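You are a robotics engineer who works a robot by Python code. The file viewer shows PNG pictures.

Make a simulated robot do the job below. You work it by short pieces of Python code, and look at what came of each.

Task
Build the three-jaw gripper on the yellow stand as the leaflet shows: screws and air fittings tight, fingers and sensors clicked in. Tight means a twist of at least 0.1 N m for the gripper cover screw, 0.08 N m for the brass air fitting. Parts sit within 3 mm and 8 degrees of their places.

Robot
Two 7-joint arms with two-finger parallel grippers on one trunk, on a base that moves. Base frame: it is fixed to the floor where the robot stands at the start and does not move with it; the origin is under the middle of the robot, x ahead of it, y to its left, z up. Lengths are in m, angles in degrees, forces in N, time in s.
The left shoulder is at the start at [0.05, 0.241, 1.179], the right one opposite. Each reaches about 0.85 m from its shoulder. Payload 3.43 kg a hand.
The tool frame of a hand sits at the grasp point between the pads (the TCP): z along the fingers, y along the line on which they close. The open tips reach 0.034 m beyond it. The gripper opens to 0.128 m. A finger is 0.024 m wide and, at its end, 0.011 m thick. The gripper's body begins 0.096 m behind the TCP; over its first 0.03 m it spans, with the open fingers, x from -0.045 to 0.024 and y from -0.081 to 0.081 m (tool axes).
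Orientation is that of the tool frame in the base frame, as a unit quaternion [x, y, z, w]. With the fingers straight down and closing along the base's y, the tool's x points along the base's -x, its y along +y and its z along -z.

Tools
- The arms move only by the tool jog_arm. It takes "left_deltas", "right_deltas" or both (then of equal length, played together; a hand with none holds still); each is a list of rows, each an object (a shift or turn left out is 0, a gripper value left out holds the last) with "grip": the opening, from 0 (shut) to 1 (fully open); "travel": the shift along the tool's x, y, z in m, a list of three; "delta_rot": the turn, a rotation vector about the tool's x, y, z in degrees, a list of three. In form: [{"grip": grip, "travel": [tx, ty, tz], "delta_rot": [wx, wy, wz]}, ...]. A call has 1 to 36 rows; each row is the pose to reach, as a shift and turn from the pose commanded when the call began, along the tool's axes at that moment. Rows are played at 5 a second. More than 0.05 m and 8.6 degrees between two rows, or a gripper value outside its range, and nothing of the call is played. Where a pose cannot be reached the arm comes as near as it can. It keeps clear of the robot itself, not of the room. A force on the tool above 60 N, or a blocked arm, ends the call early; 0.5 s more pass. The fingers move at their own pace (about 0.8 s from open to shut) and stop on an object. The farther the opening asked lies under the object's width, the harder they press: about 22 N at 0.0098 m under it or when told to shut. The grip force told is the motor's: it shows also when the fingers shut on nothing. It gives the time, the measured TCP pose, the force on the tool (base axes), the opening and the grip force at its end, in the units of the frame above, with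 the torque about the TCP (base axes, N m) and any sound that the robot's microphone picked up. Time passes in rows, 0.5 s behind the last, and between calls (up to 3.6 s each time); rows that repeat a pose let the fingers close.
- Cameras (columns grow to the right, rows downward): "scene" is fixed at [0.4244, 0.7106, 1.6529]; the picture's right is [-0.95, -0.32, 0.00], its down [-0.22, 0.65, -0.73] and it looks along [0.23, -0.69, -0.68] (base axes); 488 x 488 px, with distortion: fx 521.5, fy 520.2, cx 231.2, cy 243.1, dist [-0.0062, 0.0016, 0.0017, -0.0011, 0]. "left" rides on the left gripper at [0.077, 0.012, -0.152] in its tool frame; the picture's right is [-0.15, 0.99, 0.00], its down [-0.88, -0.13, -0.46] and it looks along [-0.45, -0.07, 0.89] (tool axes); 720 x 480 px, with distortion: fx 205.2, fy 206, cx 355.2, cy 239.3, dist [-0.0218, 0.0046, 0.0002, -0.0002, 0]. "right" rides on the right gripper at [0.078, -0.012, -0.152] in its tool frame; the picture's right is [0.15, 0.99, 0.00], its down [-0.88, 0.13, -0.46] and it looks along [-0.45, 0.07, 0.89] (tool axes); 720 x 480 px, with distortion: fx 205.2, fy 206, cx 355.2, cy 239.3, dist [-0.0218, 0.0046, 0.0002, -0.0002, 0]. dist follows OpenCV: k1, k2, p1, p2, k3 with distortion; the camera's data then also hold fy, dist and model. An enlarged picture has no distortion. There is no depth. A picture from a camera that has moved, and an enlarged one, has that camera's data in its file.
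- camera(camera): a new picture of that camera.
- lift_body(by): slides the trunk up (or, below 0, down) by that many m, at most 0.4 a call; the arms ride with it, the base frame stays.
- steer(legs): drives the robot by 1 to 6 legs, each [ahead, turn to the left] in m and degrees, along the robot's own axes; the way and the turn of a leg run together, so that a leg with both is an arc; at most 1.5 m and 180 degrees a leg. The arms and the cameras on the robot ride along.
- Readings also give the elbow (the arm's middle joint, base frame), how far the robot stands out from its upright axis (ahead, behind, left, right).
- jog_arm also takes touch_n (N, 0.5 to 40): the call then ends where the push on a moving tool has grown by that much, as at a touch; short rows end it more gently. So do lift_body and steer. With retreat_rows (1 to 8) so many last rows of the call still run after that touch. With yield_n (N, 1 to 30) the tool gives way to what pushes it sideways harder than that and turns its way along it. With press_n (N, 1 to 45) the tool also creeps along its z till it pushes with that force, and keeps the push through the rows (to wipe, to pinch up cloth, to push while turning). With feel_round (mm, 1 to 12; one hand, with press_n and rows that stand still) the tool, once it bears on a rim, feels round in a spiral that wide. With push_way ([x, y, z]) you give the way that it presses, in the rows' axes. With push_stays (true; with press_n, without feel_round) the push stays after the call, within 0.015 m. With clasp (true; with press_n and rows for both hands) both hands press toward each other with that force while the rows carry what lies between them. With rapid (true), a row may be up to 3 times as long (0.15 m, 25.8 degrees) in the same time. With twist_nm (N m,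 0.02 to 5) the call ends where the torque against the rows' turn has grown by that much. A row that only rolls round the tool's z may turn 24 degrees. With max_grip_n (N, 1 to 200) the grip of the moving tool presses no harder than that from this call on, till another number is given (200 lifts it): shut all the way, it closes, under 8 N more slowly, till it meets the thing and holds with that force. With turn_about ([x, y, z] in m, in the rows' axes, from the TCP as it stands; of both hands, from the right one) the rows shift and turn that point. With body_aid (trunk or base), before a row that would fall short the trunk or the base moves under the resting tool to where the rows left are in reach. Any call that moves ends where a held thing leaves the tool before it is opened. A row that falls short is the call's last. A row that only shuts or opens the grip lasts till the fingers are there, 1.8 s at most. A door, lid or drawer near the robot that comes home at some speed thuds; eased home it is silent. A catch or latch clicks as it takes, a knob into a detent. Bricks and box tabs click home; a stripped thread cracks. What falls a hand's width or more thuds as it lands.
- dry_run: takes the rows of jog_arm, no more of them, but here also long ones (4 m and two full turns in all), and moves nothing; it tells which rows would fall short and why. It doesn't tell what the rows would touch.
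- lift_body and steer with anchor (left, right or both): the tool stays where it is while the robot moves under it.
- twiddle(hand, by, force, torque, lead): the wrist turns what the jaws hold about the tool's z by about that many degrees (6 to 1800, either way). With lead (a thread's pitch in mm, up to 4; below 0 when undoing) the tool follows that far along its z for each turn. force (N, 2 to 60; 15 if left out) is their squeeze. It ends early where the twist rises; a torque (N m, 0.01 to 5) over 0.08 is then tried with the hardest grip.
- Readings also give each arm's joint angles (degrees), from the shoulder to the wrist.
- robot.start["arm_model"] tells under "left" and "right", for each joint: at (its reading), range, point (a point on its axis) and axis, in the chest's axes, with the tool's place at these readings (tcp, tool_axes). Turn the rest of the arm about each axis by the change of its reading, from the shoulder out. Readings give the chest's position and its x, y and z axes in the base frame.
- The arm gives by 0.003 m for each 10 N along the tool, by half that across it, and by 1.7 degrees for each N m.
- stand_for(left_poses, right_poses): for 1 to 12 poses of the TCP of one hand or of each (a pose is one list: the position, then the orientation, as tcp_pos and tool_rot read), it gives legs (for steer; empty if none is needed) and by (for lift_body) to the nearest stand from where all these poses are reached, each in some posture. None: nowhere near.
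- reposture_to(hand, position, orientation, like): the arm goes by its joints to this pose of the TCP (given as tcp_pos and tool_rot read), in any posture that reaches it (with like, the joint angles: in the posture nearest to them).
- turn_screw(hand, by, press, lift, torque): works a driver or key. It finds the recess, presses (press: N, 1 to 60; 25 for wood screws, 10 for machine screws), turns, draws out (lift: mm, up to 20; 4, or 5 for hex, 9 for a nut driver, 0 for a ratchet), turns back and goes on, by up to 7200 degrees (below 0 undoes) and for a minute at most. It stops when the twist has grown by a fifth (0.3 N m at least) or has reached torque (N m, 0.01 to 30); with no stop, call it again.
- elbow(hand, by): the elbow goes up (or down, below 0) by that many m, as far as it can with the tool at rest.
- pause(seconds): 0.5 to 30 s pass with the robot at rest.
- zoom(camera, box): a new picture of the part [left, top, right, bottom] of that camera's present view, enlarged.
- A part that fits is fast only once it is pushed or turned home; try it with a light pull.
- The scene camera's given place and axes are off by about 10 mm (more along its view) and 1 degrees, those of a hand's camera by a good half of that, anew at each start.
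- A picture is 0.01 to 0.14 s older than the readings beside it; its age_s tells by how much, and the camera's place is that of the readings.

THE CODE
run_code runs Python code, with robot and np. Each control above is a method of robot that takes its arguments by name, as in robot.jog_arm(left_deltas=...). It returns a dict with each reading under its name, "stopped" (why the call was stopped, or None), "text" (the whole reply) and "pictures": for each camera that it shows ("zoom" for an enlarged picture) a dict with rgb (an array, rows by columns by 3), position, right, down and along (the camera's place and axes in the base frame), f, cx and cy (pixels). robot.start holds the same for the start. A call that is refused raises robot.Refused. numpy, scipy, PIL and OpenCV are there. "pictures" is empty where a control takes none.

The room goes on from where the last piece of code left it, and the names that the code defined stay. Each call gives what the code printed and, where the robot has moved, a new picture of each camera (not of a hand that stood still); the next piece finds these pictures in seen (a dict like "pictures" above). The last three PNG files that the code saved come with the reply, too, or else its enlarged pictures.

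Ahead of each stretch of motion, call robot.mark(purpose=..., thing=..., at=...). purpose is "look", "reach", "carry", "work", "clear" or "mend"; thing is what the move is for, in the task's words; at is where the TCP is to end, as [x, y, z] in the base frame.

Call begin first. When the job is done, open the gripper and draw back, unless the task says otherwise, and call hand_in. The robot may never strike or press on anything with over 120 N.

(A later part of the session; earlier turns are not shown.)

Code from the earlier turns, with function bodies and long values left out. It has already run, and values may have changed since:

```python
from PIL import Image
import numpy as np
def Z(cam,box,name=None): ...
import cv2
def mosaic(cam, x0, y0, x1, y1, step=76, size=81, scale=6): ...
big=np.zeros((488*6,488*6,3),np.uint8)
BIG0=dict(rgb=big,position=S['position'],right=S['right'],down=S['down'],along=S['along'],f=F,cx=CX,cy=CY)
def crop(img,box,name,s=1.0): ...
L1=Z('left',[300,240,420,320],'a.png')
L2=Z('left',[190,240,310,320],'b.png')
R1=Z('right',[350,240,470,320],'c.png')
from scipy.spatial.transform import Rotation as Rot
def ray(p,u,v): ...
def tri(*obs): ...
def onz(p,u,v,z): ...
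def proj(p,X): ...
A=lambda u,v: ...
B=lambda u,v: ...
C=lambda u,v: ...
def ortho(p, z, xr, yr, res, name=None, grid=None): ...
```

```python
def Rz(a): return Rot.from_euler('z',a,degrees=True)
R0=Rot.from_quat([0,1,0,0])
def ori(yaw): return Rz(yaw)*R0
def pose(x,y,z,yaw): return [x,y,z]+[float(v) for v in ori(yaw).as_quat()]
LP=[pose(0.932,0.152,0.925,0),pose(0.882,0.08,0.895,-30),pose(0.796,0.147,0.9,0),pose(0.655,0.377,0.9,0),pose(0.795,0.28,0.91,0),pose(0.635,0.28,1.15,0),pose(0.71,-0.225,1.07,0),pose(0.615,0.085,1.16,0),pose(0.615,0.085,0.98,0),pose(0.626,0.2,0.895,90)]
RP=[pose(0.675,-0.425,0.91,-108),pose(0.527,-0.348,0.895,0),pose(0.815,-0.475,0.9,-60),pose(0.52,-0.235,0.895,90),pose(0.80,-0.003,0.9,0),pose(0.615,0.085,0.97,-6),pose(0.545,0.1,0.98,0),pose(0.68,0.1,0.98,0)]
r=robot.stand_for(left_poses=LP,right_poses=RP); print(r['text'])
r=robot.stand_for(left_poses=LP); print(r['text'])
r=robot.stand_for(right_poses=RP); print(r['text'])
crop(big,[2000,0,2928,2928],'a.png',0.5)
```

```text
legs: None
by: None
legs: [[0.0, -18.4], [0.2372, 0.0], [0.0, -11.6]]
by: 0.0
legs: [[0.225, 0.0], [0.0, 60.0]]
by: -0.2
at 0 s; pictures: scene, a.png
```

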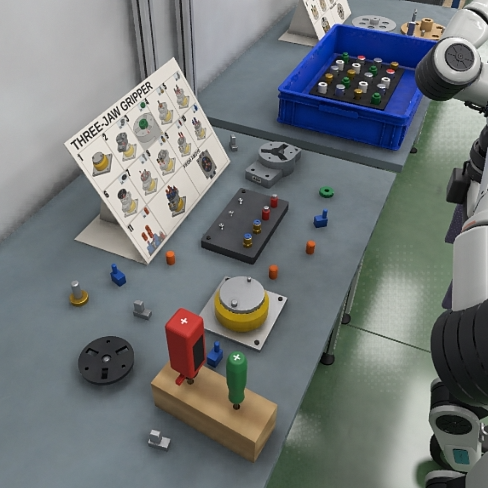

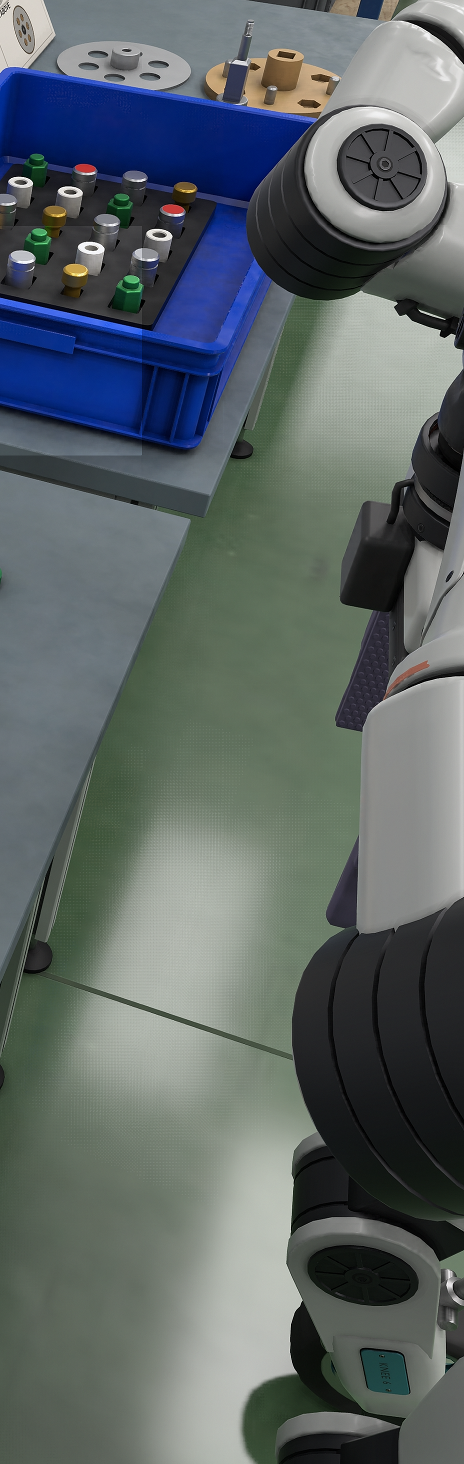

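```python
AM=robot.start['arm_model']
def rodr(a,t):
    K=np.array([[0,-a[2],a[1]],[a[2],0,-a[0]],[-a[1],a[0],0]])
    return np.eye(3)+np.sin(t)*K+(1-np.cos(t))*K@K
def fk(h,q,full=False):
    m=AM[h]; R=np.eye(3); t=np.zeros(3); pts=[];axs=[]
    for i in range(7):
        a=np.array(m['axis'][i]);a=a/np.linalg.norm(a);p=np.array(m['point'][i])
        pts.append(R@p+t);axs.append(R@a)
        Ri=rodr(a,np.radians(q[i]-m['at'][i]))
        t=R@(p-Ri@p)+t; R=R@Ri
    P=R@np.array(m['tcp'])+t; RR=R@np.array(m['tool_axes']).T
    return (P,RR,np.array(pts),np.array(axs)) if full else (P,RR)
def ik(h,P,R,q0,it=60):
    rg=np.array(AM[h]['range']); q=np.array(q0,float); mid=rg.mean(1); half=(rg[:,1]-rg[:,0])/2
    for k in range(it):
        p,r,pts,axs=fk(h,q,True)
        e=np.r_[P-p,0.3*Rot.from_matrix(R@r.T).as_rotvec()]
        J=np.vstack([np.cross(axs,p-pts).T,0.3*axs.T])
        Jp=J.T@np.linalg.inv(J@J.T+1e-4*np.eye(6))
        u=(q-mid)/half
        g=-0.15*u**7
        dq=Jp@e+(np.eye(7)-Jp@J)@g
        n=np.abs(dq).max()
        if n>0.25: dq*=0.25/n
        q=np.clip(q+np.degrees(dq),rg[:,0],rg[:,1])
    p,r=fk(h,q)
    return q,np.linalg.norm(P-p),np.degrees(Rot.from_matrix(R@r.T).magnitude()),np.minimum(q-rg[:,0],rg[:,1]-q).min()
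def ikw(h,pos,yaw,base,q0=None):
    bx,by,bh,bz=base
    Rb=Rz(bh).as_matrix()
    P=Rb.T@(np.array(pos)-np.array([bx,by,bz])); R=Rb.T@ori(yaw).as_matrix()
    return ik(h,P,R,AM[h]['at'] if q0 is None else q0)
for base in [(0.27,-0.03,-6.5,1.179),(0.28,0.0,-6.5,1.179)]:
    print(base)
    for h,L in (('left',[(0.932,0.152,0.925,0),(0.882,0.08,0.895,-30),(0.796,0.147,0.9,0),(0.655,0.377,0.9,0),(0.795,0.28,0.91,0),(0.635,0.28,1.15,0),(0.71,-0.225,1.07,0),(0.615,0.085,1.16,0),(0.615,0.085,0.98,0),(0.626,0.2,0.895,90),(0.626,0.2,0.895,-90)]),
            ('right',[(0.675,-0.425,0.91,-108),(0.675,-0.425,0.91,72),(0.527,-0.348,0.895,0),(0.815,-0.475,0.9,-60),(0.52,-0.235,0.895,90),(0.80,-0.003,0.9,0),(0.615,0.085,0.97,-6),(0.615,0.085,0.97,90),(0.545,0.1,0.98,0),(0.68,0.1,0.98,0)])):
        for x,y,z,yaw in L:
            q,ep,er,mg=ikw(h,(x,y,z),yaw,base)
            print(h,(x,y,z,yaw),q.round(0),round(ep*1000,1),round(er,1),round(mg))
```

```text
(0.27, -0.03, -6.5, 1.179)
left (0.932, 0.152, 0.925, 0) [  89.   21.  -94.   40.  -87.   87. -155.] 0.0 0.0 17
left (0.882, 0.08, 0.895, -30) [  87.   22.  -95.   59.  -89.   84. -167.] 0.1 0.0 5
left (0.796, 0.147, 0.9, 0) [  89.   44.  -97.   91.  -91.   83. -126.] 0.0 0.0 32
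left (0.655, 0.377, 0.9, 0) [  75.   92.  -84.  116.  -93.   82. -149.] 0.0 0.0 23
left (0.795, 0.28, 0.91, 0) [  88.   61.  -94.   91.  -91.   85. -143.] 0.0 0.0 29
left (0.635, 0.28, 1.15, 0) [ 139.   73. -104.  115.  -62.  113. -128.] 0.0 0.0 2
left (0.71, -0.225, 1.07, 0) [ 111.  -19.  -97.   47.  -67.   94. -108.] 0.1 0.0 4
left (0.615, 0.085, 1.16, 0) [ 135.   42.  -98.  114.  -51.   97. -101.] 0.0 0.0 18
left (0.615, 0.085, 0.98, 0) [106.  45. -99. 130. -80.  85. -90.] 0.0 0.0 14
left (0.626, 0.2, 0.895, 90) [ 86.  70. -96. 132. -98.  84. -20.] 0.0 0.0 12
left (0.626, 0.2, 0.895, -90) [  95.   69. -106.  132.  -97.   80. -172.] 0.3 27.9 0
right (0.675, -0.425, 0.91, -108) [ 93. -23.  99. 106.  90.  82. 172.] 93.1 27.0 0
right (0.675, -0.425, 0.91, 72) [ 58. -23.  54. 103. 116. 113.  41.] 41.3 4.8 0
right (0.527, -0.348, 0.895, 0) [ 32. -23.  32. 143. 108. 115.  99.] 154.2 28.6 0
right (0.815, -0.475, 0.9, -60) [ 88. -12.  95.  54.  89.  84. 172.] 0.2 19.3 0
right (0.52, -0.235, 0.895, 90) [ 10. -23. -11. 143. 103. 115.  33.] 176.7 42.2 0
right (0.8, -0.003, 0.9, 0) [ 50. -23.  10.  64. 139. 115. 172.] 258.0 16.0 0
right (0.615, 0.085, 0.97, -6) [ 61. -23. -31.   6.   8. 115.  32.] 292.4 176.0 0
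right (0.615, 0.085, 0.97, 90) [ 33. -23. -25.  89. 102. 115.  70.] 379.4 62.1 0
right (0.545, 0.1, 0.98, 0) [103. -17. -92.  92. -77.  84. -79.] 0.0 0.0 6
right (0.68, 0.1, 0.98, 0) [ 58. -23.  24.  91.  89. 115. 144.] 562.6 48.2 0
(0.28, 0.0, -6.5, 1.179)
left (0.932, 0.152, 0.925, 0) [  90.   20.  -94.   44.  -87.   87. -150.] 0.0 0.0 22
left (0.882, 0.08, 0.895, -30) [  88.   19.  -96.   60.  -89.   83. -163.] 0.0 0.0 9
left (0.796, 0.147, 0.9, 0) [  90.   41.  -97.   93.  -91.   83. -121.] 0.0 0.0 32
left (0.655, 0.377, 0.9, 0) [  75.   91.  -84.  121.  -94.   82. -143.] 0.0 0.0 23
left (0.795, 0.28, 0.91, 0) [  89.   59.  -94.   95.  -91.   85. -137.] 0.0 0.0 30
left (0.635, 0.28, 1.15, 0) [ 138.   70. -103.  118.  -59.  111. -122.] 0.0 0.0 4
left (0.71, -0.225, 1.07, 0) [ 110.  -23.  -95.   37.  -69.   96. -110.] 33.4 3.6 0
left (0.615, 0.085, 1.16, 0) [134.  36. -96. 113. -50.  95. -97.] 0.0 0.0 20
left (0.615, 0.085, 0.98, 0) [106.  39. -99. 129. -79.  83. -85.] 0.0 0.0 15
left (0.626, 0.2, 0.895, 90) [ 87.  64. -98. 134. -98.  83. -13.] 0.0 0.0 10
left (0.626, 0.2, 0.895, -90) [  99.   63. -111.  134.  -96.   78. -172.] 0.2 20.3 0
right (0.675, -0.425, 0.91, -108) [ 94. -23. 101. 103.  89.  81. 172.] 52.0 29.8 0
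right (0.675, -0.425, 0.91, 72) [ 72. -23.  74. 103. 104. 100.  32.] 53.7 6.5 0
right (0.527, -0.348, 0.895, 0) [ 39. -23.  45. 142. 110. 115.  92.] 127.8 22.0 0
right (0.815, -0.475, 0.9, -60) [ 88.  -9.  95.  53.  89.  84. 172.] 0.2 16.6 0
right (0.52, -0.235, 0.895, 90) [ 15. -23.  -2. 144. 101. 115.  24.] 181.0 41.5 0
right (0.8, -0.003, 0.9, 0) [ 47. -23.   8.  69. 140. 115. 172.] 228.5 15.9 0
right (0.615, 0.085, 0.97, -6) [ 58. -21. -27.  16.  18. 110.  57.] 342.5 172.6 2
right (0.615, 0.085, 0.97, 90) [170.  40. -32.   2.  51.  92. 172.] 1122.7 153.6 0
right (0.545, 0.1, 0.98, 0) [103. -12. -92. 100. -78.  83. -75.] 0.0 0.0 11
right (0.68, 0.1, 0.98, 0) [ 47. -23. -20.  77.  79. 115. 149.] 414.3 83.5 0
at 0 s; pictures: none, as the robot has not moved
```

```python
SL=robot.start['pictures']['left']; SR=robot.start['pictures']['right']
for uv in [(100,68),(160,88),(230,95),(270,88),(330,70),(362,30),(285,128),(355,117)]:
    print(uv,[onz(SL,*uv,z)[:2].round(3) for z in (1.0,0.9,0.85,0.8,0.5)])
print('edge',[onz(SL,u,v,0.853).round(3) for u,v in [(130,249),(355,245),(610,238)]])
QM=[100,45,-97,110,-85,85,-100]
for base in [(0.25,-0.02,-9,1.179),(0.265,-0.024,-10,1.179)]:
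    print(base)
    for h,L in (('left',[(0.932,0.152,0.935,0),(0.882,0.08,0.895,-30),(0.882,0.08,0.895,150),(0.796,0.147,0.9,0),(0.655,0.377,0.9,0),(0.795,0.28,0.91,0),(0.635,0.28,1.15,0),(0.71,-0.225,1.07,0),(0.615,0.085,1.16,0),(0.615,0.085,0.98,0),(0.626,0.2,0.895,90),(0.626,0.2,0.895,-90)]),
            ('right',[(0.675,-0.425,0.91,-108),(0.675,-0.425,0.91,72),(0.527,-0.348,0.895,0),(0.815,-0.475,0.9,-60),(0.52,-0.235,0.895,-90),(0.80,-0.003,0.9,0),(0.615,0.085,0.97,-6),(0.615,0.085,0.97,90),(0.545,0.1,0.98,0),(0.68,0.1,0.98,0)])):
        for x,y,z,yaw in L:
            q,ep,er,mg=ikw(h,(x,y,z),yaw,base,QM)
            print(h,(x,y,z,yaw),q.round(0),round(ep*1000,1),round(er,1),round(mg))
p=Z('right',[380,0,720,230],'a.png'); p=Z('left',[0,0,400,200],'b.png')
```

```text
(100, 68) [array([ 0.104, -0.153]), array([ 0.065, -0.248]), array([ 0.046, -0.296]), array([ 0.027, -0.344]), array([-0.088, -0.63 ])]
(160, 88) [array([ 0.13 , -0.098]), array([ 0.101, -0.174]), array([ 0.087, -0.212]), array([ 0.072, -0.25 ]), array([-0.014, -0.477])]
(230, 95) [array([ 0.149, -0.023]), array([ 0.127, -0.071]), array([ 0.116, -0.095]), array([ 0.105, -0.119]), array([ 0.038, -0.265])]
(270, 88) [array([0.15 , 0.025]), array([ 0.128, -0.007]), array([ 0.117, -0.023]), array([ 0.106, -0.038]), array([ 0.041, -0.133])]
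(330, 70) [array([0.144, 0.094]), array([0.12 , 0.088]), array([0.109, 0.084]), array([0.097, 0.081]), array([0.025, 0.062])]
(362, 30) [array([0.117, 0.133]), array([0.084, 0.14 ]), array([0.067, 0.144]), array([0.05 , 0.147]), array([-0.051,  0.17 ])]
(285, 128) [array([0.191, 0.03 ]), array([ 0.183, -0.   ]), array([ 0.18 , -0.015]), array([ 0.176, -0.03 ]), array([ 0.155, -0.119])]
(355, 117) [array([0.192, 0.114]), array([0.185, 0.115]), array([0.182, 0.115]), array([0.179, 0.116]), array([0.159, 0.118])]
edge [array([ 0.37 , -0.467,  0.853]), array([0.44 , 0.077, 0.853]), array([0.51 , 0.677, 0.853])]
(0.25, -0.02, -9, 1.179)
left (0.932, 0.152, 0.935, 0) [  90.   19.  -94.   32.  -86.   88. -158.] 0.1 0.0 14
left (0.882, 0.08, 0.895, -30) [  87.   22.  -95.   54.  -88.   84. -169.] 0.1 0.0 3
left (0.882, 0.08, 0.895, 150) [ 89.  22. -98.  54. -86.  82.  11.] 0.0 0.0 33
left (0.796, 0.147, 0.9, 0) [  90.   44.  -98.   88.  -90.   82. -127.] 0.0 0.0 33
left (0.655, 0.377, 0.9, 0) [  82.   93.  -90.  115.  -93.   82. -148.] 0.0 0.0 24
left (0.795, 0.28, 0.91, 0) [  90.   61.  -96.   89.  -90.   84. -143.] 0.0 0.0 29
left (0.635, 0.28, 1.15, 0) [ 139.   73. -105.  113.  -63.  114. -127.] 0.0 0.0 1
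left (0.71, -0.225, 1.07, 0) [ 109.  -20.  -97.   40.  -68.   95. -111.] 0.1 0.0 3
left (0.615, 0.085, 1.16, 0) [ 135.   42. -100.  112.  -52.   97. -101.] 0.0 0.0 18
left (0.615, 0.085, 0.98, 0) [ 106.   46. -100.  127.  -80.   85.  -91.] 0.0 0.0 17
left (0.626, 0.2, 0.895, 90) [ 87.  70. -97. 130. -97.  83. -20.] 0.0 0.0 14
left (0.626, 0.2, 0.895, -90) [ 100.   69. -111.  130.  -95.   78. -172.] 0.3 27.7 0
right (0.675, -0.425, 0.91, -108) [ 91.  58. -97.  94. -90.  83. -45.] 0.0 0.0 32
right (0.675, -0.425, 0.91, 72) [  91.   58.  -98.   94.  -90.   83. -172.] 0.4 52.6 0
right (0.527, -0.348, 0.895, 0) [  86.   72.  -97.  133.  -98.   83. -128.] 0.0 0.0 11
right (0.815, -0.475, 0.9, -60) [  87.   29.  -95.   36.  -86.   84. -123.] 0.0 0.0 31
right (0.52, -0.235, 0.895, -90) [  90.   50. -101.  136.  -98.   82.  -12.] 0.0 0.0 8
right (0.8, -0.003, 0.9, 0) [  86.  -21.  -94.   29.  -90.   86. -139.] 0.1 0.0 2
right (0.615, 0.085, 0.97, -6) [101. -16. -96.  78. -77.  84. -90.] 0.0 0.0 7
right (0.615, 0.085, 0.97, 90) [  94.  -15.  -89.   78.  -86.   91. -172.] 0.1 13.4 0
right (0.545, 0.1, 0.98, 0) [106. -18. -94.  89. -75.  82. -84.] 0.0 0.0 5
right (0.68, 0.1, 0.98, 0) [  99.  -23.  -95.   56.  -78.   88. -111.] 0.1 0.0 0
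(0.265, -0.024, -10, 1.179)
left (0.932, 0.152, 0.935, 0) [  91.   27.  -96.   45.  -85.   87. -152.] 0.0 0.0 20
left (0.882, 0.08, 0.895, -30) [  88.   27.  -96.   62.  -88.   83. -165.] 0.0 0.0 7
left (0.882, 0.08, 0.895, 150) [ 89.  27. -98.  62. -87.  82.  15.] 0.0 0.0 33
left (0.796, 0.147, 0.9, 0) [  90.   48.  -98.   94.  -90.   82. -124.] 0.0 0.0 33
left (0.655, 0.377, 0.9, 0) [  80.   97.  -89.  118.  -93.   81. -149.] 0.0 0.0 23
left (0.795, 0.28, 0.91, 0) [  90.   65.  -96.   94.  -90.   84. -142.] 0.0 0.0 30
left (0.635, 0.28, 1.15, 0) [ 140.   77. -103.  116.  -62.  115. -125.] 4.8 1.2 0
left (0.71, -0.225, 1.07, 0) [ 111.  -15.  -98.   49.  -66.   93. -106.] 0.0 0.0 8
left (0.615, 0.085, 1.16, 0) [136.  44. -99. 116. -51.  97. -99.] 0.0 0.0 18
left (0.615, 0.085, 0.98, 0) [ 107.   49. -100.  131.  -80.   85.  -89.] 0.0 0.0 13
left (0.626, 0.2, 0.895, 90) [ 85.  74. -96. 134. -98.  83. -19.] 0.0 0.0 10
left (0.626, 0.2, 0.895, -90) [  99.   73. -111.  134.  -97.   79. -172.] 0.3 26.5 0
right (0.675, -0.425, 0.91, -108) [ 91.  59. -98.  97. -90.  83. -43.] 0.0 0.0 32
right (0.675, -0.425, 0.91, 72) [  92.   59.  -98.   98.  -90.   83. -172.] 0.3 51.0 0
right (0.527, -0.348, 0.895, 0) [  86.   72.  -97.  135.  -98.   83. -127.] 0.0 0.0 9
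right (0.815, -0.475, 0.9, -60) [  88.   32.  -96.   43.  -86.   84. -119.] 0.0 0.0 31
right (0.52, -0.235, 0.895, -90) [  90.   49. -102.  138.  -99.   82.  -10.] 0.0 0.0 6
right (0.8, -0.003, 0.9, 0) [  86.  -19.  -94.   36.  -89.   85. -135.] 0.1 0.0 4
right (0.615, 0.085, 0.97, -6) [102. -17. -95.  80. -77.  83. -89.] 0.0 0.0 6
right (0.615, 0.085, 0.97, 90) [  95.  -17.  -89.   80.  -86.   90. -172.] 0.1 11.4 0
right (0.545, 0.1, 0.98, 0) [106. -20. -94.  90. -75.  81. -83.] 0.0 0.0 3
right (0.68, 0.1, 0.98, 0) [ 100.  -23.  -95.   59.  -78.   88. -109.] 4.0 0.4 0
at 0 s; pictures: a.png, b.png
```

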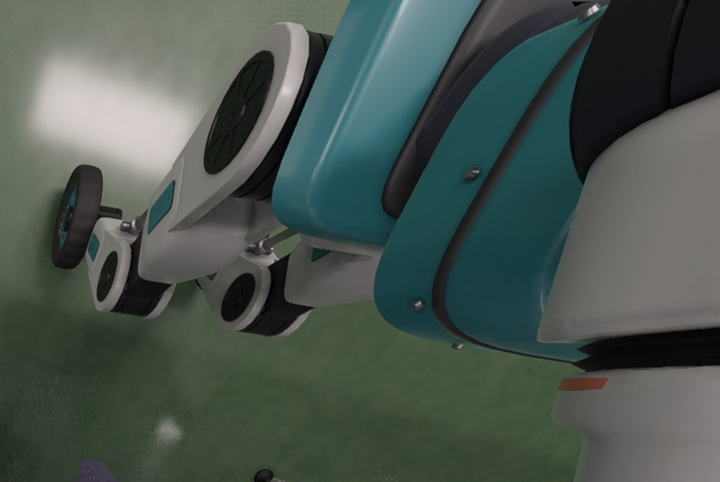

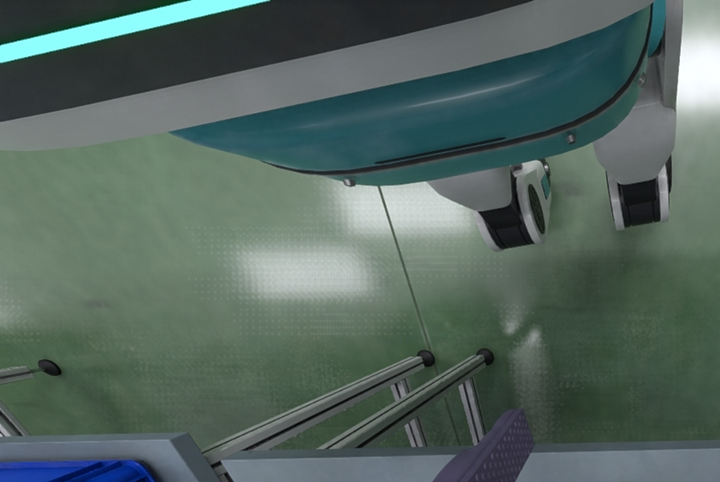

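```python
import time
keyL=[(0.932,0.152,0.935,0),(0.635,0.28,1.14,0),(0.71,-0.225,1.07,0),(0.615,0.085,0.96,0),(0.626,0.2,0.895,90),(0.58,0.09,1.12,0)]
keyR=[(0.815,-0.475,0.9,-60),(0.52,-0.235,0.895,-90),(0.615,0.085,0.97,-6),(0.545,0.12,0.98,-30),(0.68,0.07,0.98,-30)]
for th in (-4,-7,-10):
  for d in (0.26,0.27):
    base=(d,d*np.tan(np.radians(th/2)),th,1.179)
    out=[]
    for h,L in (('left',keyL),('right',keyR)):
        for x,y,z,yaw in L:
            q,ep,er,mg=ikw(h,(x,y,z),yaw,base,QM); out.append(round(mg) if ep<0.001 else -round(ep*1000))
    print(np.round(base,3),out)
# housing
def height(top,bot,zb):
    Pb=onz(*bot,zb); o,d=ray(*top); t=((Pb-o)[:2]@d[:2])/(d[:2]@d[:2]); return Pb,(o+t*d)[2]-zb
print(height(A(558,407),A(558,472),0.853),height(A(770,496),A(768,571),0.853),height(A(893,400),A(890,468),0.853))
for zt in (0.903,0.908):
    hs=np.array([onz(*A(*p),zt) for p in [(790,174),(972,245),(777,294)]]); print(zt,hs,hs.mean(0),np.linalg.norm(hs-hs.mean(0),axis=1),np.degrees(np.arctan2(*(hs-hs.mean(0))[:,1::-1].T)))
hs=np.array([onz(*A(*p),0.883) for p in [(625,401),(755,456)]]);print(hs,np.linalg.norm(hs[0]-hs[1]),np.degrees(np.arctan2(*(hs[0]-hs[1])[1::-1])))
```

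```text
[ 0.26  -0.009 -4.     1.179] [7, 8, -74, 20, 16, 24, 31, 1, 15, 8, 16]
[ 0.27  -0.009 -4.     1.179] [14, 7, -59, 18, 14, 22, 32, -4, 15, 8, 17]
[ 0.26  -0.016 -7.     1.179] [15, 4, -6, 17, 13, 21, 31, 4, 11, 4, 11]
[ 0.27  -0.017 -7.     1.179] [19, 3, 1, 15, 11, 19, 31, 2, 11, 4, 11]
[  0.26   -0.023 -10.      1.179] [19, 0, 7, 13, 11, 18, 31, 7, 6, 0, 6]
[  0.27   -0.024 -10.      1.179] [22, -3, 8, 11, 9, 16, 31, 5, 6, -2, 6]
(array([ 0.7385, -0.3488,  0.853 ]), np.float64(0.02268132220241381)) (array([ 0.6685, -0.3225,  0.853 ]), np.float64(0.025877475791352467)) (array([ 0.6482, -0.3809,  0.853 ]), np.float64(0.02367380939975483))
0.903 [[ 0.6982 -0.4452  0.903 ]
 [ 0.6387 -0.4256  0.903 ]
 [ 0.6853 -0.3837  0.903 ]] [ 0.6741 -0.4182  0.903 ] [0.0363 0.0361 0.0362] [ -48.277  -168.1908   71.9707]
0.908 [[ 0.6964 -0.4375  0.908 ]
 [ 0.6373 -0.418   0.908 ]
 [ 0.6836 -0.3764  0.908 ]] [ 0.6724 -0.4106  0.908 ] [0.036  0.0359 0.036 ] [ -48.277  -168.1908   71.9707]
[[ 0.7188 -0.3475  0.883 ]
 [ 0.6769 -0.3336  0.883 ]] 0.0441844021019245 -18.295772143728065
at 0 s; pictures: none, as the robot has not moved
```

```python
LOG=[]
STATE={}
def upd(r,show=True,tag=''):
    for k,v in r.items():
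        if k not in('pictures','text'): STATE[k]=v
    LOG.append({k:v for k,v in r.items() if k!='pictures'})
    if show: print(tag,r['text'])
    return r
upd(robot.start,False)
base=(0.267,-0.021,-9,1.179)
q,ep,er,mg=ikw('right',(0.675,-0.424,1.05),-108,base,QM); print(q,ep,er,mg)
pr=Rz(9).apply(np.array([0.675-0.267,-0.424+0.021,1.05])); print(pr)
robot.mark(purpose='reach',thing='gripper housing',at=[float(v) for v in pr])
try:
    r=upd(robot.reposture_to(hand='right',position=[float(v) for v in pr],orientation=[float(v) for v in ori(-99).as_quat()],like=[float(v) for v in q]))
except robot.Refused as e: print('refused',e)
```

```text
[ 115.69     58.2761 -105.1738   95.5915  -76.1319   95.5738  -44.7878] 8.64833705872036e-06 0.0021167829528743053 19.426215459911077
[ 0.466  -0.3342  1.05  ]
 time_s: 8.3
left_tcp_pos: [0.2889, 0.1004, 1.1244]
left_tool_rot: [0.0, 1.0, 0.0, 0.0]
left_ft_force: [-0.1, -0.6, -0.5]
left_torque: [-0.02, -0.01, -0.02]
left_gripper_width: 0.1279
left_finger_force: 0.0
left_joint angles: [111.9, 32.5, -73.9, 122.1, -58.8, 102.3, -84.3]
left_elbow: [0.2994, 0.3916, 1.2868]
right_tcp_pos: [0.4661, -0.3339, 1.0499]
right_tool_rot: [0.76, 0.65, -0.001, -0.001]
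right_ft_force: [-0.1, -0.4, 0.0]
right_torque: [0.01, -0.04, 0.0]
right_gripper_width: 0.1281
right_finger_force: 0.0
right_joint angles: [111.9, 58.7, -100.3, 95.5, -77.9, 97.3, -44.6]
right_elbow: [0.2172, -0.4986, 1.2449]
trunk travel left (down, up): [-0.35, 0.051]
robot x, y, heading: [-0.0004, 0.0018, 0.3]
stands out: [0.549, 0.28, 0.456, 0.561]
chest position: [0.0011, 0.0001, 1.1811]
chest axes: [[1.0, 0.0, 0.0], [0.0, 1.0, 0.0001], [0.0, -0.0001, 1.0]]
at 8 s; pictures: scene, right
```

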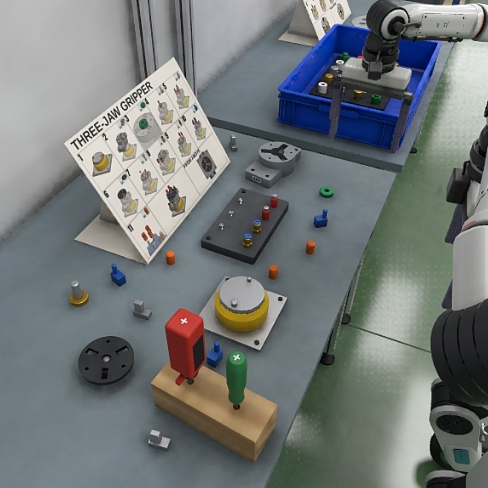

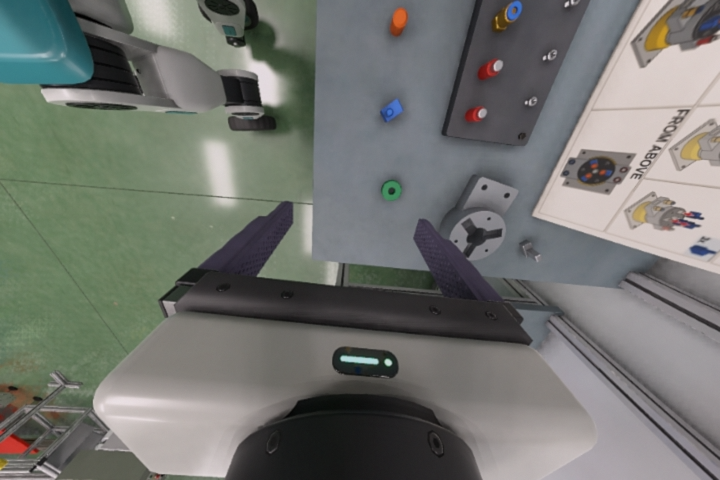

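```python
VIEWS={}
def view(cam,box,name,sc=6):
    W,Hh=(488,488) if cam=='scene' else (720,480)
    f0,cx0,cy0=(521.5,231.2,243.1) if cam=='scene' else (205.2,355.2,239.3)
    tw,th=int(W/sc),int(Hh/sc)
    x0,y0,x1,y1=box
    nx=max(1,int(np.ceil((x1-x0-tw)/(tw-6)))+1); ny=max(1,int(np.ceil((y1-y0-th)/(th-6)))+1)
    xs=np.linspace(x0,max(x0,x1-tw),nx); ys=np.linspace(y0,max(y0,y1-th),ny)
    F=f0*sc; CX=(cx0-x0)*sc; CY=(cy0-y0)*sc
    w,h=int((x1-x0)*sc),int((y1-y0)*sc)
    big=np.zeros((h,w,3),np.uint8)
    for y in ys:
        for x in xs:
            xx=int(min(round(x),W-tw)); yy=int(min(round(y),Hh-th))
            t=Z(cam,[xx,yy,xx+tw,yy+th])
            s=F/t['f']; M=np.array([[s,0,CX-s*t['cx']],[0,s,CY-s*t['cy']]])
            ww=cv2.warpAffine(t['rgb'],M,(w,h),flags=cv2.INTER_CUBIC)
            m=cv2.warpAffine(np.pad(np.ones((t['rgb'].shape[0]-4,t['rgb'].shape[1]-4),np.uint8),2),M,(w,h),flags=cv2.INTER_NEAREST)>0
            big[m]=ww[m]
    v=dict(rgb=big,position=t['position'],right=t['right'],down=t['down'],along=t['along'],f=F,cx=CX,cy=CY,cam=cam,name=name)
    if cam!='scene':
        v['tcp']=np.array(STATE[cam+'_tcp_pos']); v['quat']=np.array(STATE[cam+'_tool_rot']); v['q']=STATE[cam+'_joint angles']
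    VIEWS[name]=v
    return v
def show(v,fn,box=None,s=1.0):
    im=v['rgb'] if isinstance(v,dict) else v
    if box is None: box=[0,0,im.shape[1],im.shape[0]]
    crop(im,box,fn,s)
t0=time.time()
v=view('right',[370,0,600,280],'R1'); show(v,'a.png'); print(time.time()-t0,{a:b for a,b in v.items() if a!='rgb'})
v=view('scene',[300,30,440,150],'S1'); show(v,'b.png',s=1.5)
```

```text
14.458301067352295 {'position': array([ 0.4676, -0.2556,  1.2032]), 'right': array([ 1.    , -0.0065,  0.0001]), 'down': array([-0.0059, -0.89  ,  0.4561]), 'along': array([-0.0028, -0.4561, -0.89  ]), 'f': 1231.1999999999998, 'cx': -88.80000000000007, 'cy': 1435.8000000000002, 'cam': 'right', 'name': 'R1', 'tcp': array([ 0.4661, -0.3339,  1.0499]), 'quat': array([ 0.76 ,  0.65 , -0.001, -0.001]), 'q': [111.9, 58.7, -100.3, 95.5, -77.9, 97.3, -44.6]}
at 8 s; pictures: a.png, b.png
```

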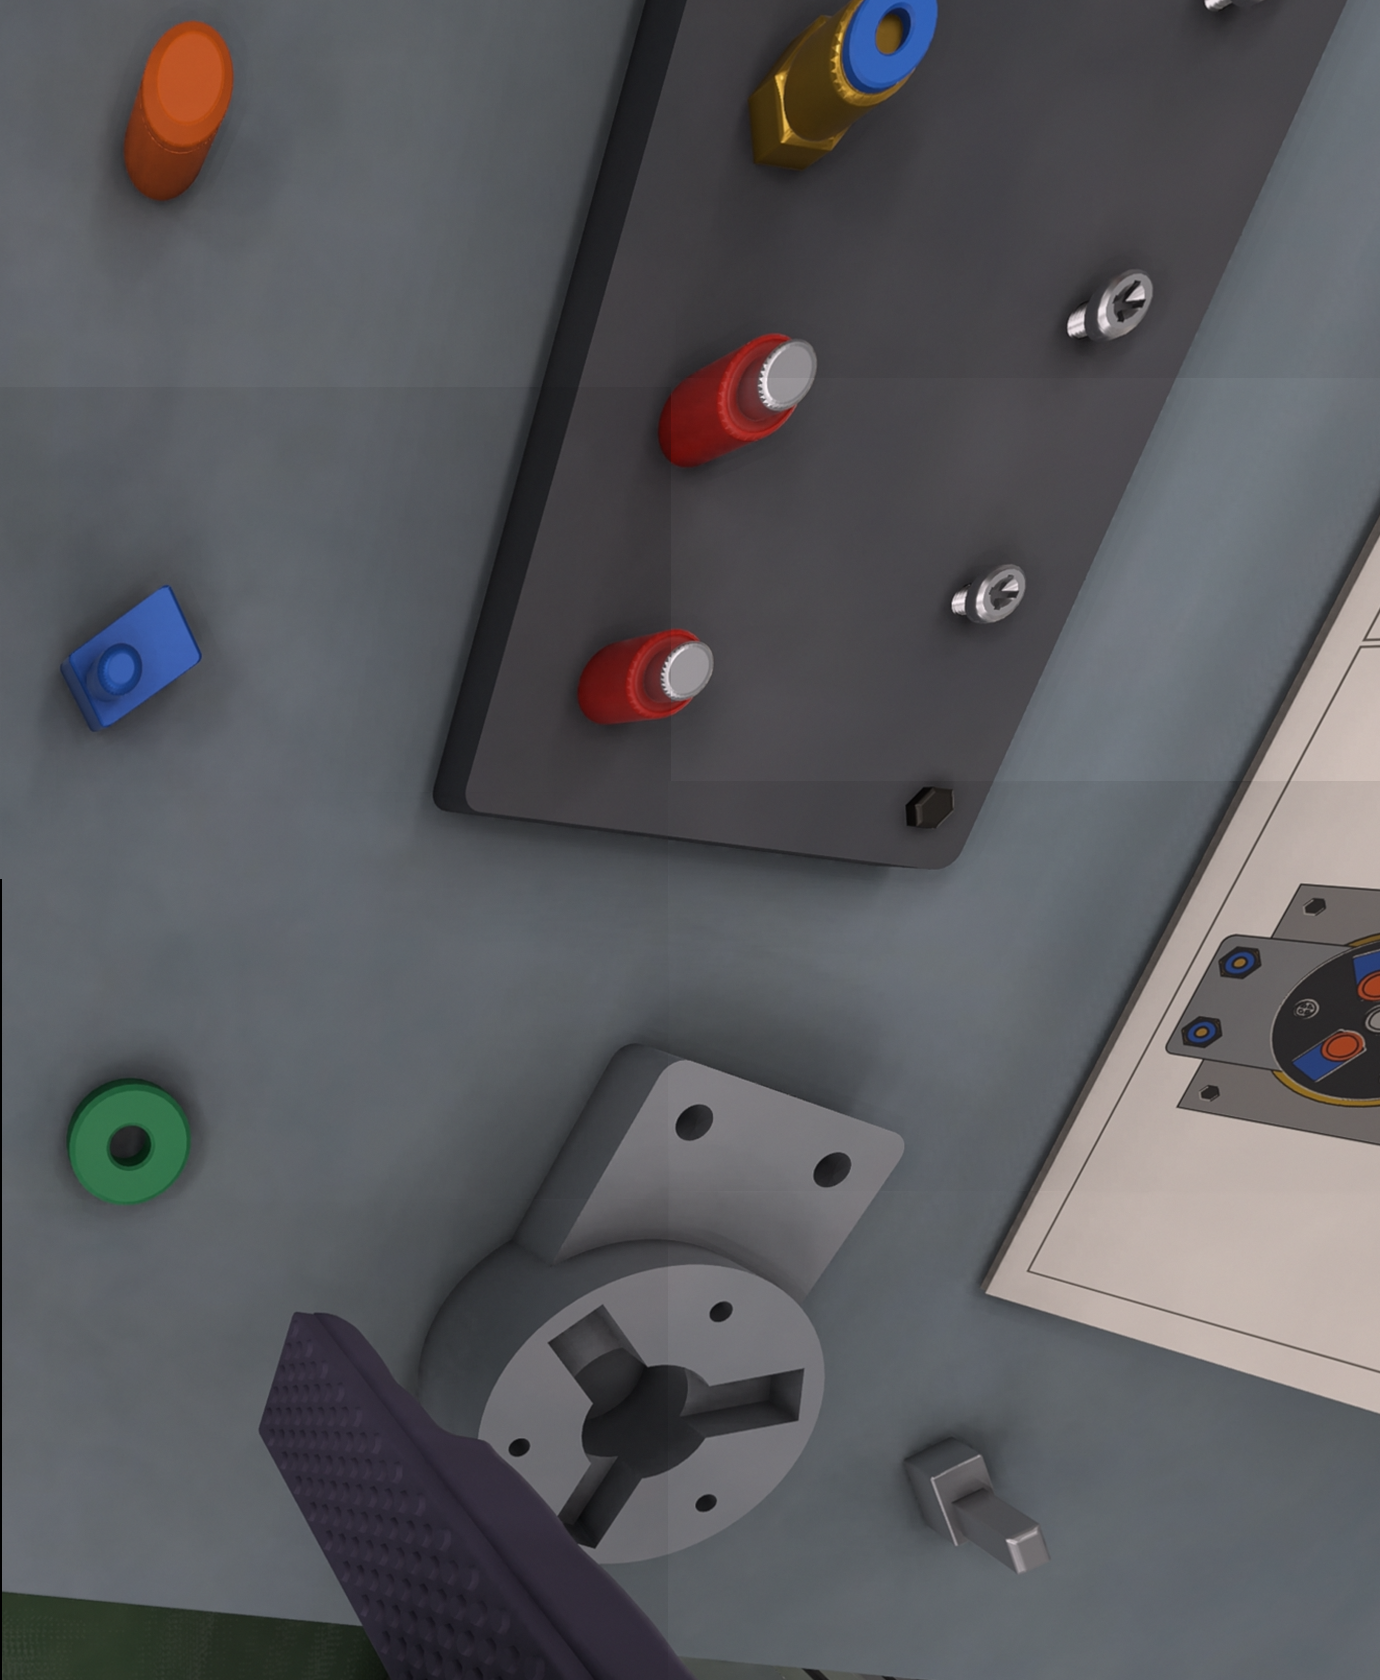

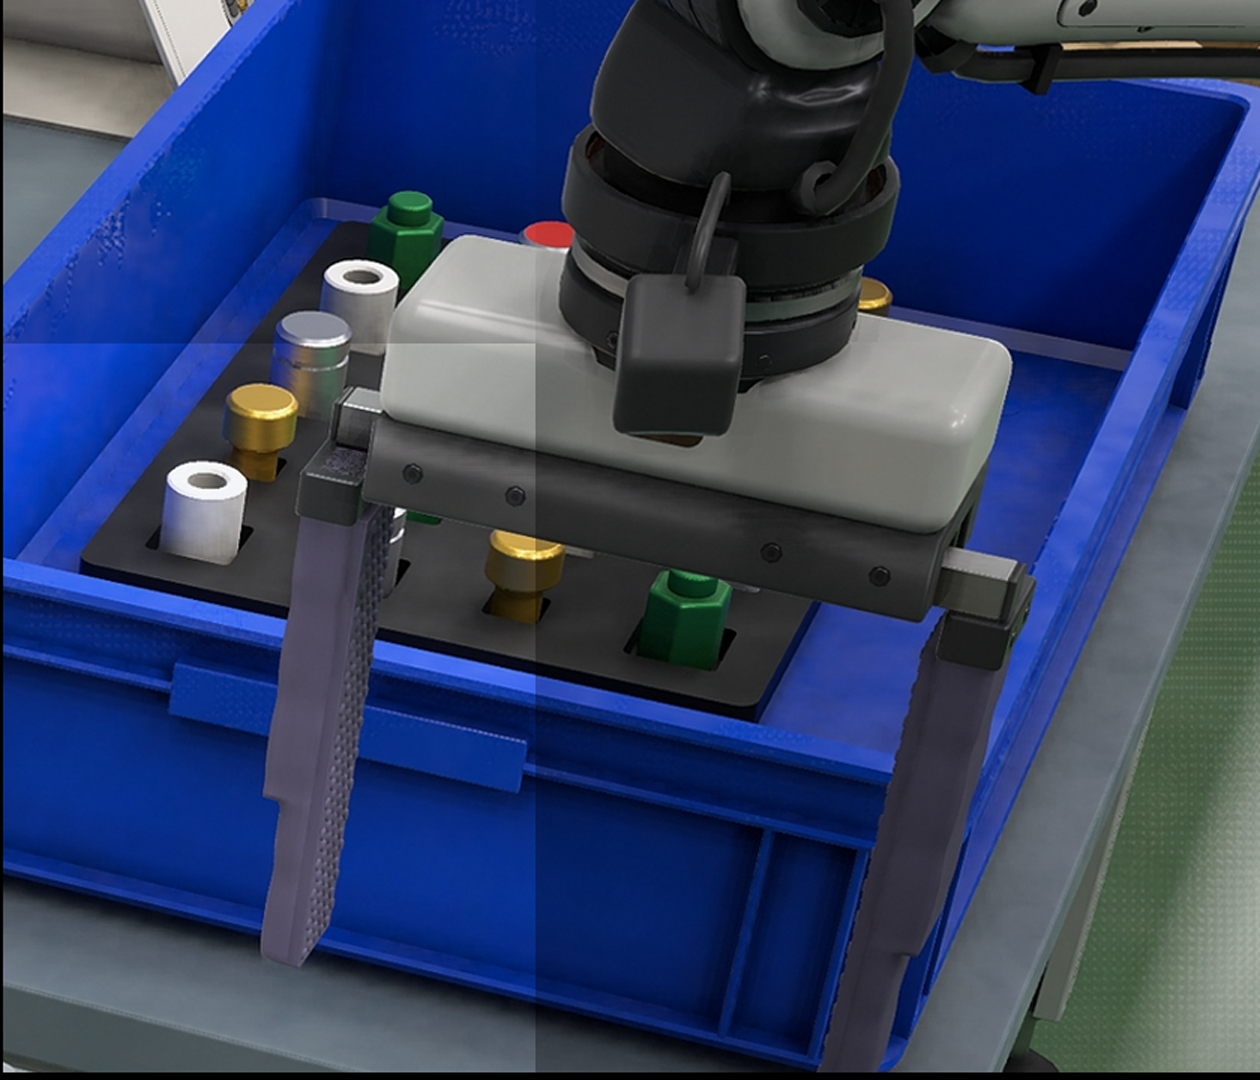

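```python
robot.mark(purpose='reach',thing='gripper housing',at=[0.675,-0.424,1.05])
r=upd(robot.steer(legs=[[0.267,-9.0]]))
```

```text
time_s: 10.5
left_tcp_pos: [0.5612, 0.037, 1.1242]
left_tool_rot: [0.075, 0.997, 0.0, 0.0]
left_ft_force: [0.5, 0.2, -0.5]
left_torque: [0.02, -0.01, 0.01]
left_gripper_width: 0.1279
left_finger_force: 0.2
left_joint angles: [111.9, 32.5, -73.9, 122.1, -58.8, 102.3, -84.3]
left_elbow: [0.618, 0.3233, 1.2866]
right_tcp_pos: [0.6729, -0.4186, 1.0497]
right_tool_rot: [0.805, 0.593, 0.0, 0.001]
right_ft_force: [0.0, -0.1, 1.0]
right_torque: [0.01, 0.02, 0.0]
right_gripper_width: 0.1281
right_finger_force: 0.1
right_joint angles: [111.9, 58.8, -100.3, 95.8, -78.0, 97.3, -44.5]
right_elbow: [0.4031, -0.5442, 1.2419]
trunk travel left (down, up): [-0.352, 0.049]
robot x, y, heading: [0.264, -0.0232, -8.5]
stands out: [0.548, 0.28, 0.456, 0.562]
chest position: [0.2621, -0.0194, 1.1808]
chest axes: [[0.989, -0.148, -0.0003], [0.148, 0.989, 0.0], [0.0003, 0.0, 1.0]]
at 11 s; pictures: scene, right, left
```

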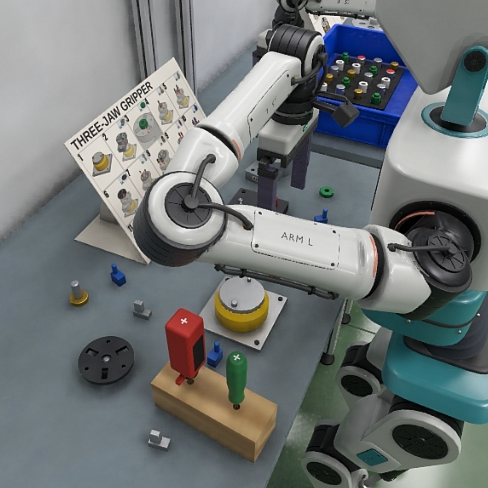

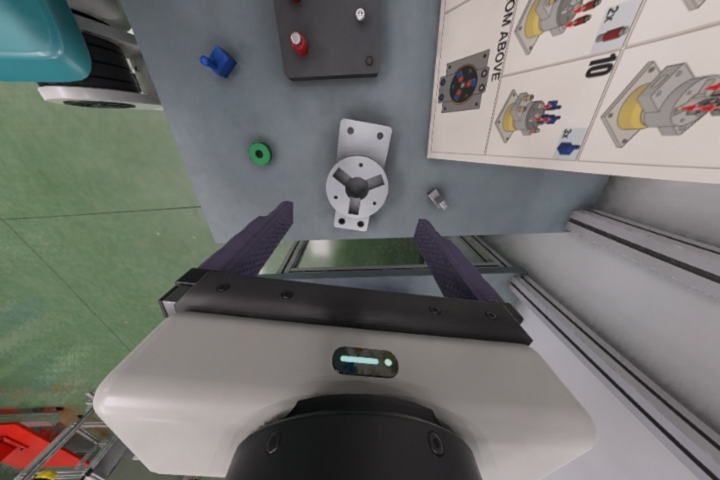

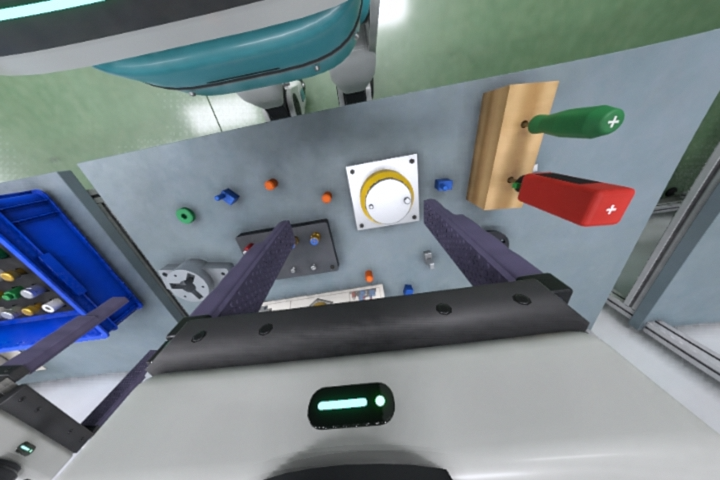

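```python
v=view('right',[190,0,480,250],'R2'); show(v,'a.png'); print({a:b for a,b in v.items() if a!='rgb'})
v=view('left',[160,140,460,310],'L2'); show(v,'b.png'); print({a:b for a,b in v.items() if a!='rgb'})
v=view('left',[420,70,650,240],'L2b'); show(v,'c.png')
```

```text
{'position': array([ 0.6868, -0.3401,  1.202 ]), 'right': array([ 0.9879, -0.1552, -0.0002]), 'down': array([-0.1379, -0.8784,  0.4575]), 'along': array([-0.0711, -0.452 , -0.8892]), 'f': 1231.1999999999998, 'cx': 991.1999999999999, 'cy': 1435.8000000000002, 'cam': 'right', 'name': 'R2', 'tcp': array([ 0.6729, -0.4186,  1.0497]), 'quat': array([0.805, 0.593, 0.   , 0.001]), 'q': [111.9, 58.8, -100.3, 95.8, -78.0, 97.3, -44.5]}
{'position': array([0.4863, 0.0585, 1.2782]), 'right': array([0.2901, 0.9569, 0.0009]), 'down': array([ 0.8518, -0.2588,  0.4555]), 'along': array([ 0.4362, -0.1314, -0.8902]), 'f': 1231.1999999999998, 'cx': 1171.1999999999998, 'cy': 595.8000000000001, 'cam': 'left', 'name': 'L2', 'tcp': array([0.5612, 0.037 , 1.1242]), 'quat': array([0.075, 0.997, 0.   , 0.   ]), 'q': [111.9, 32.5, -73.9, 122.1, -58.8, 102.3, -84.3]}
at 11 s; pictures: a.png, b.png, c.png
```

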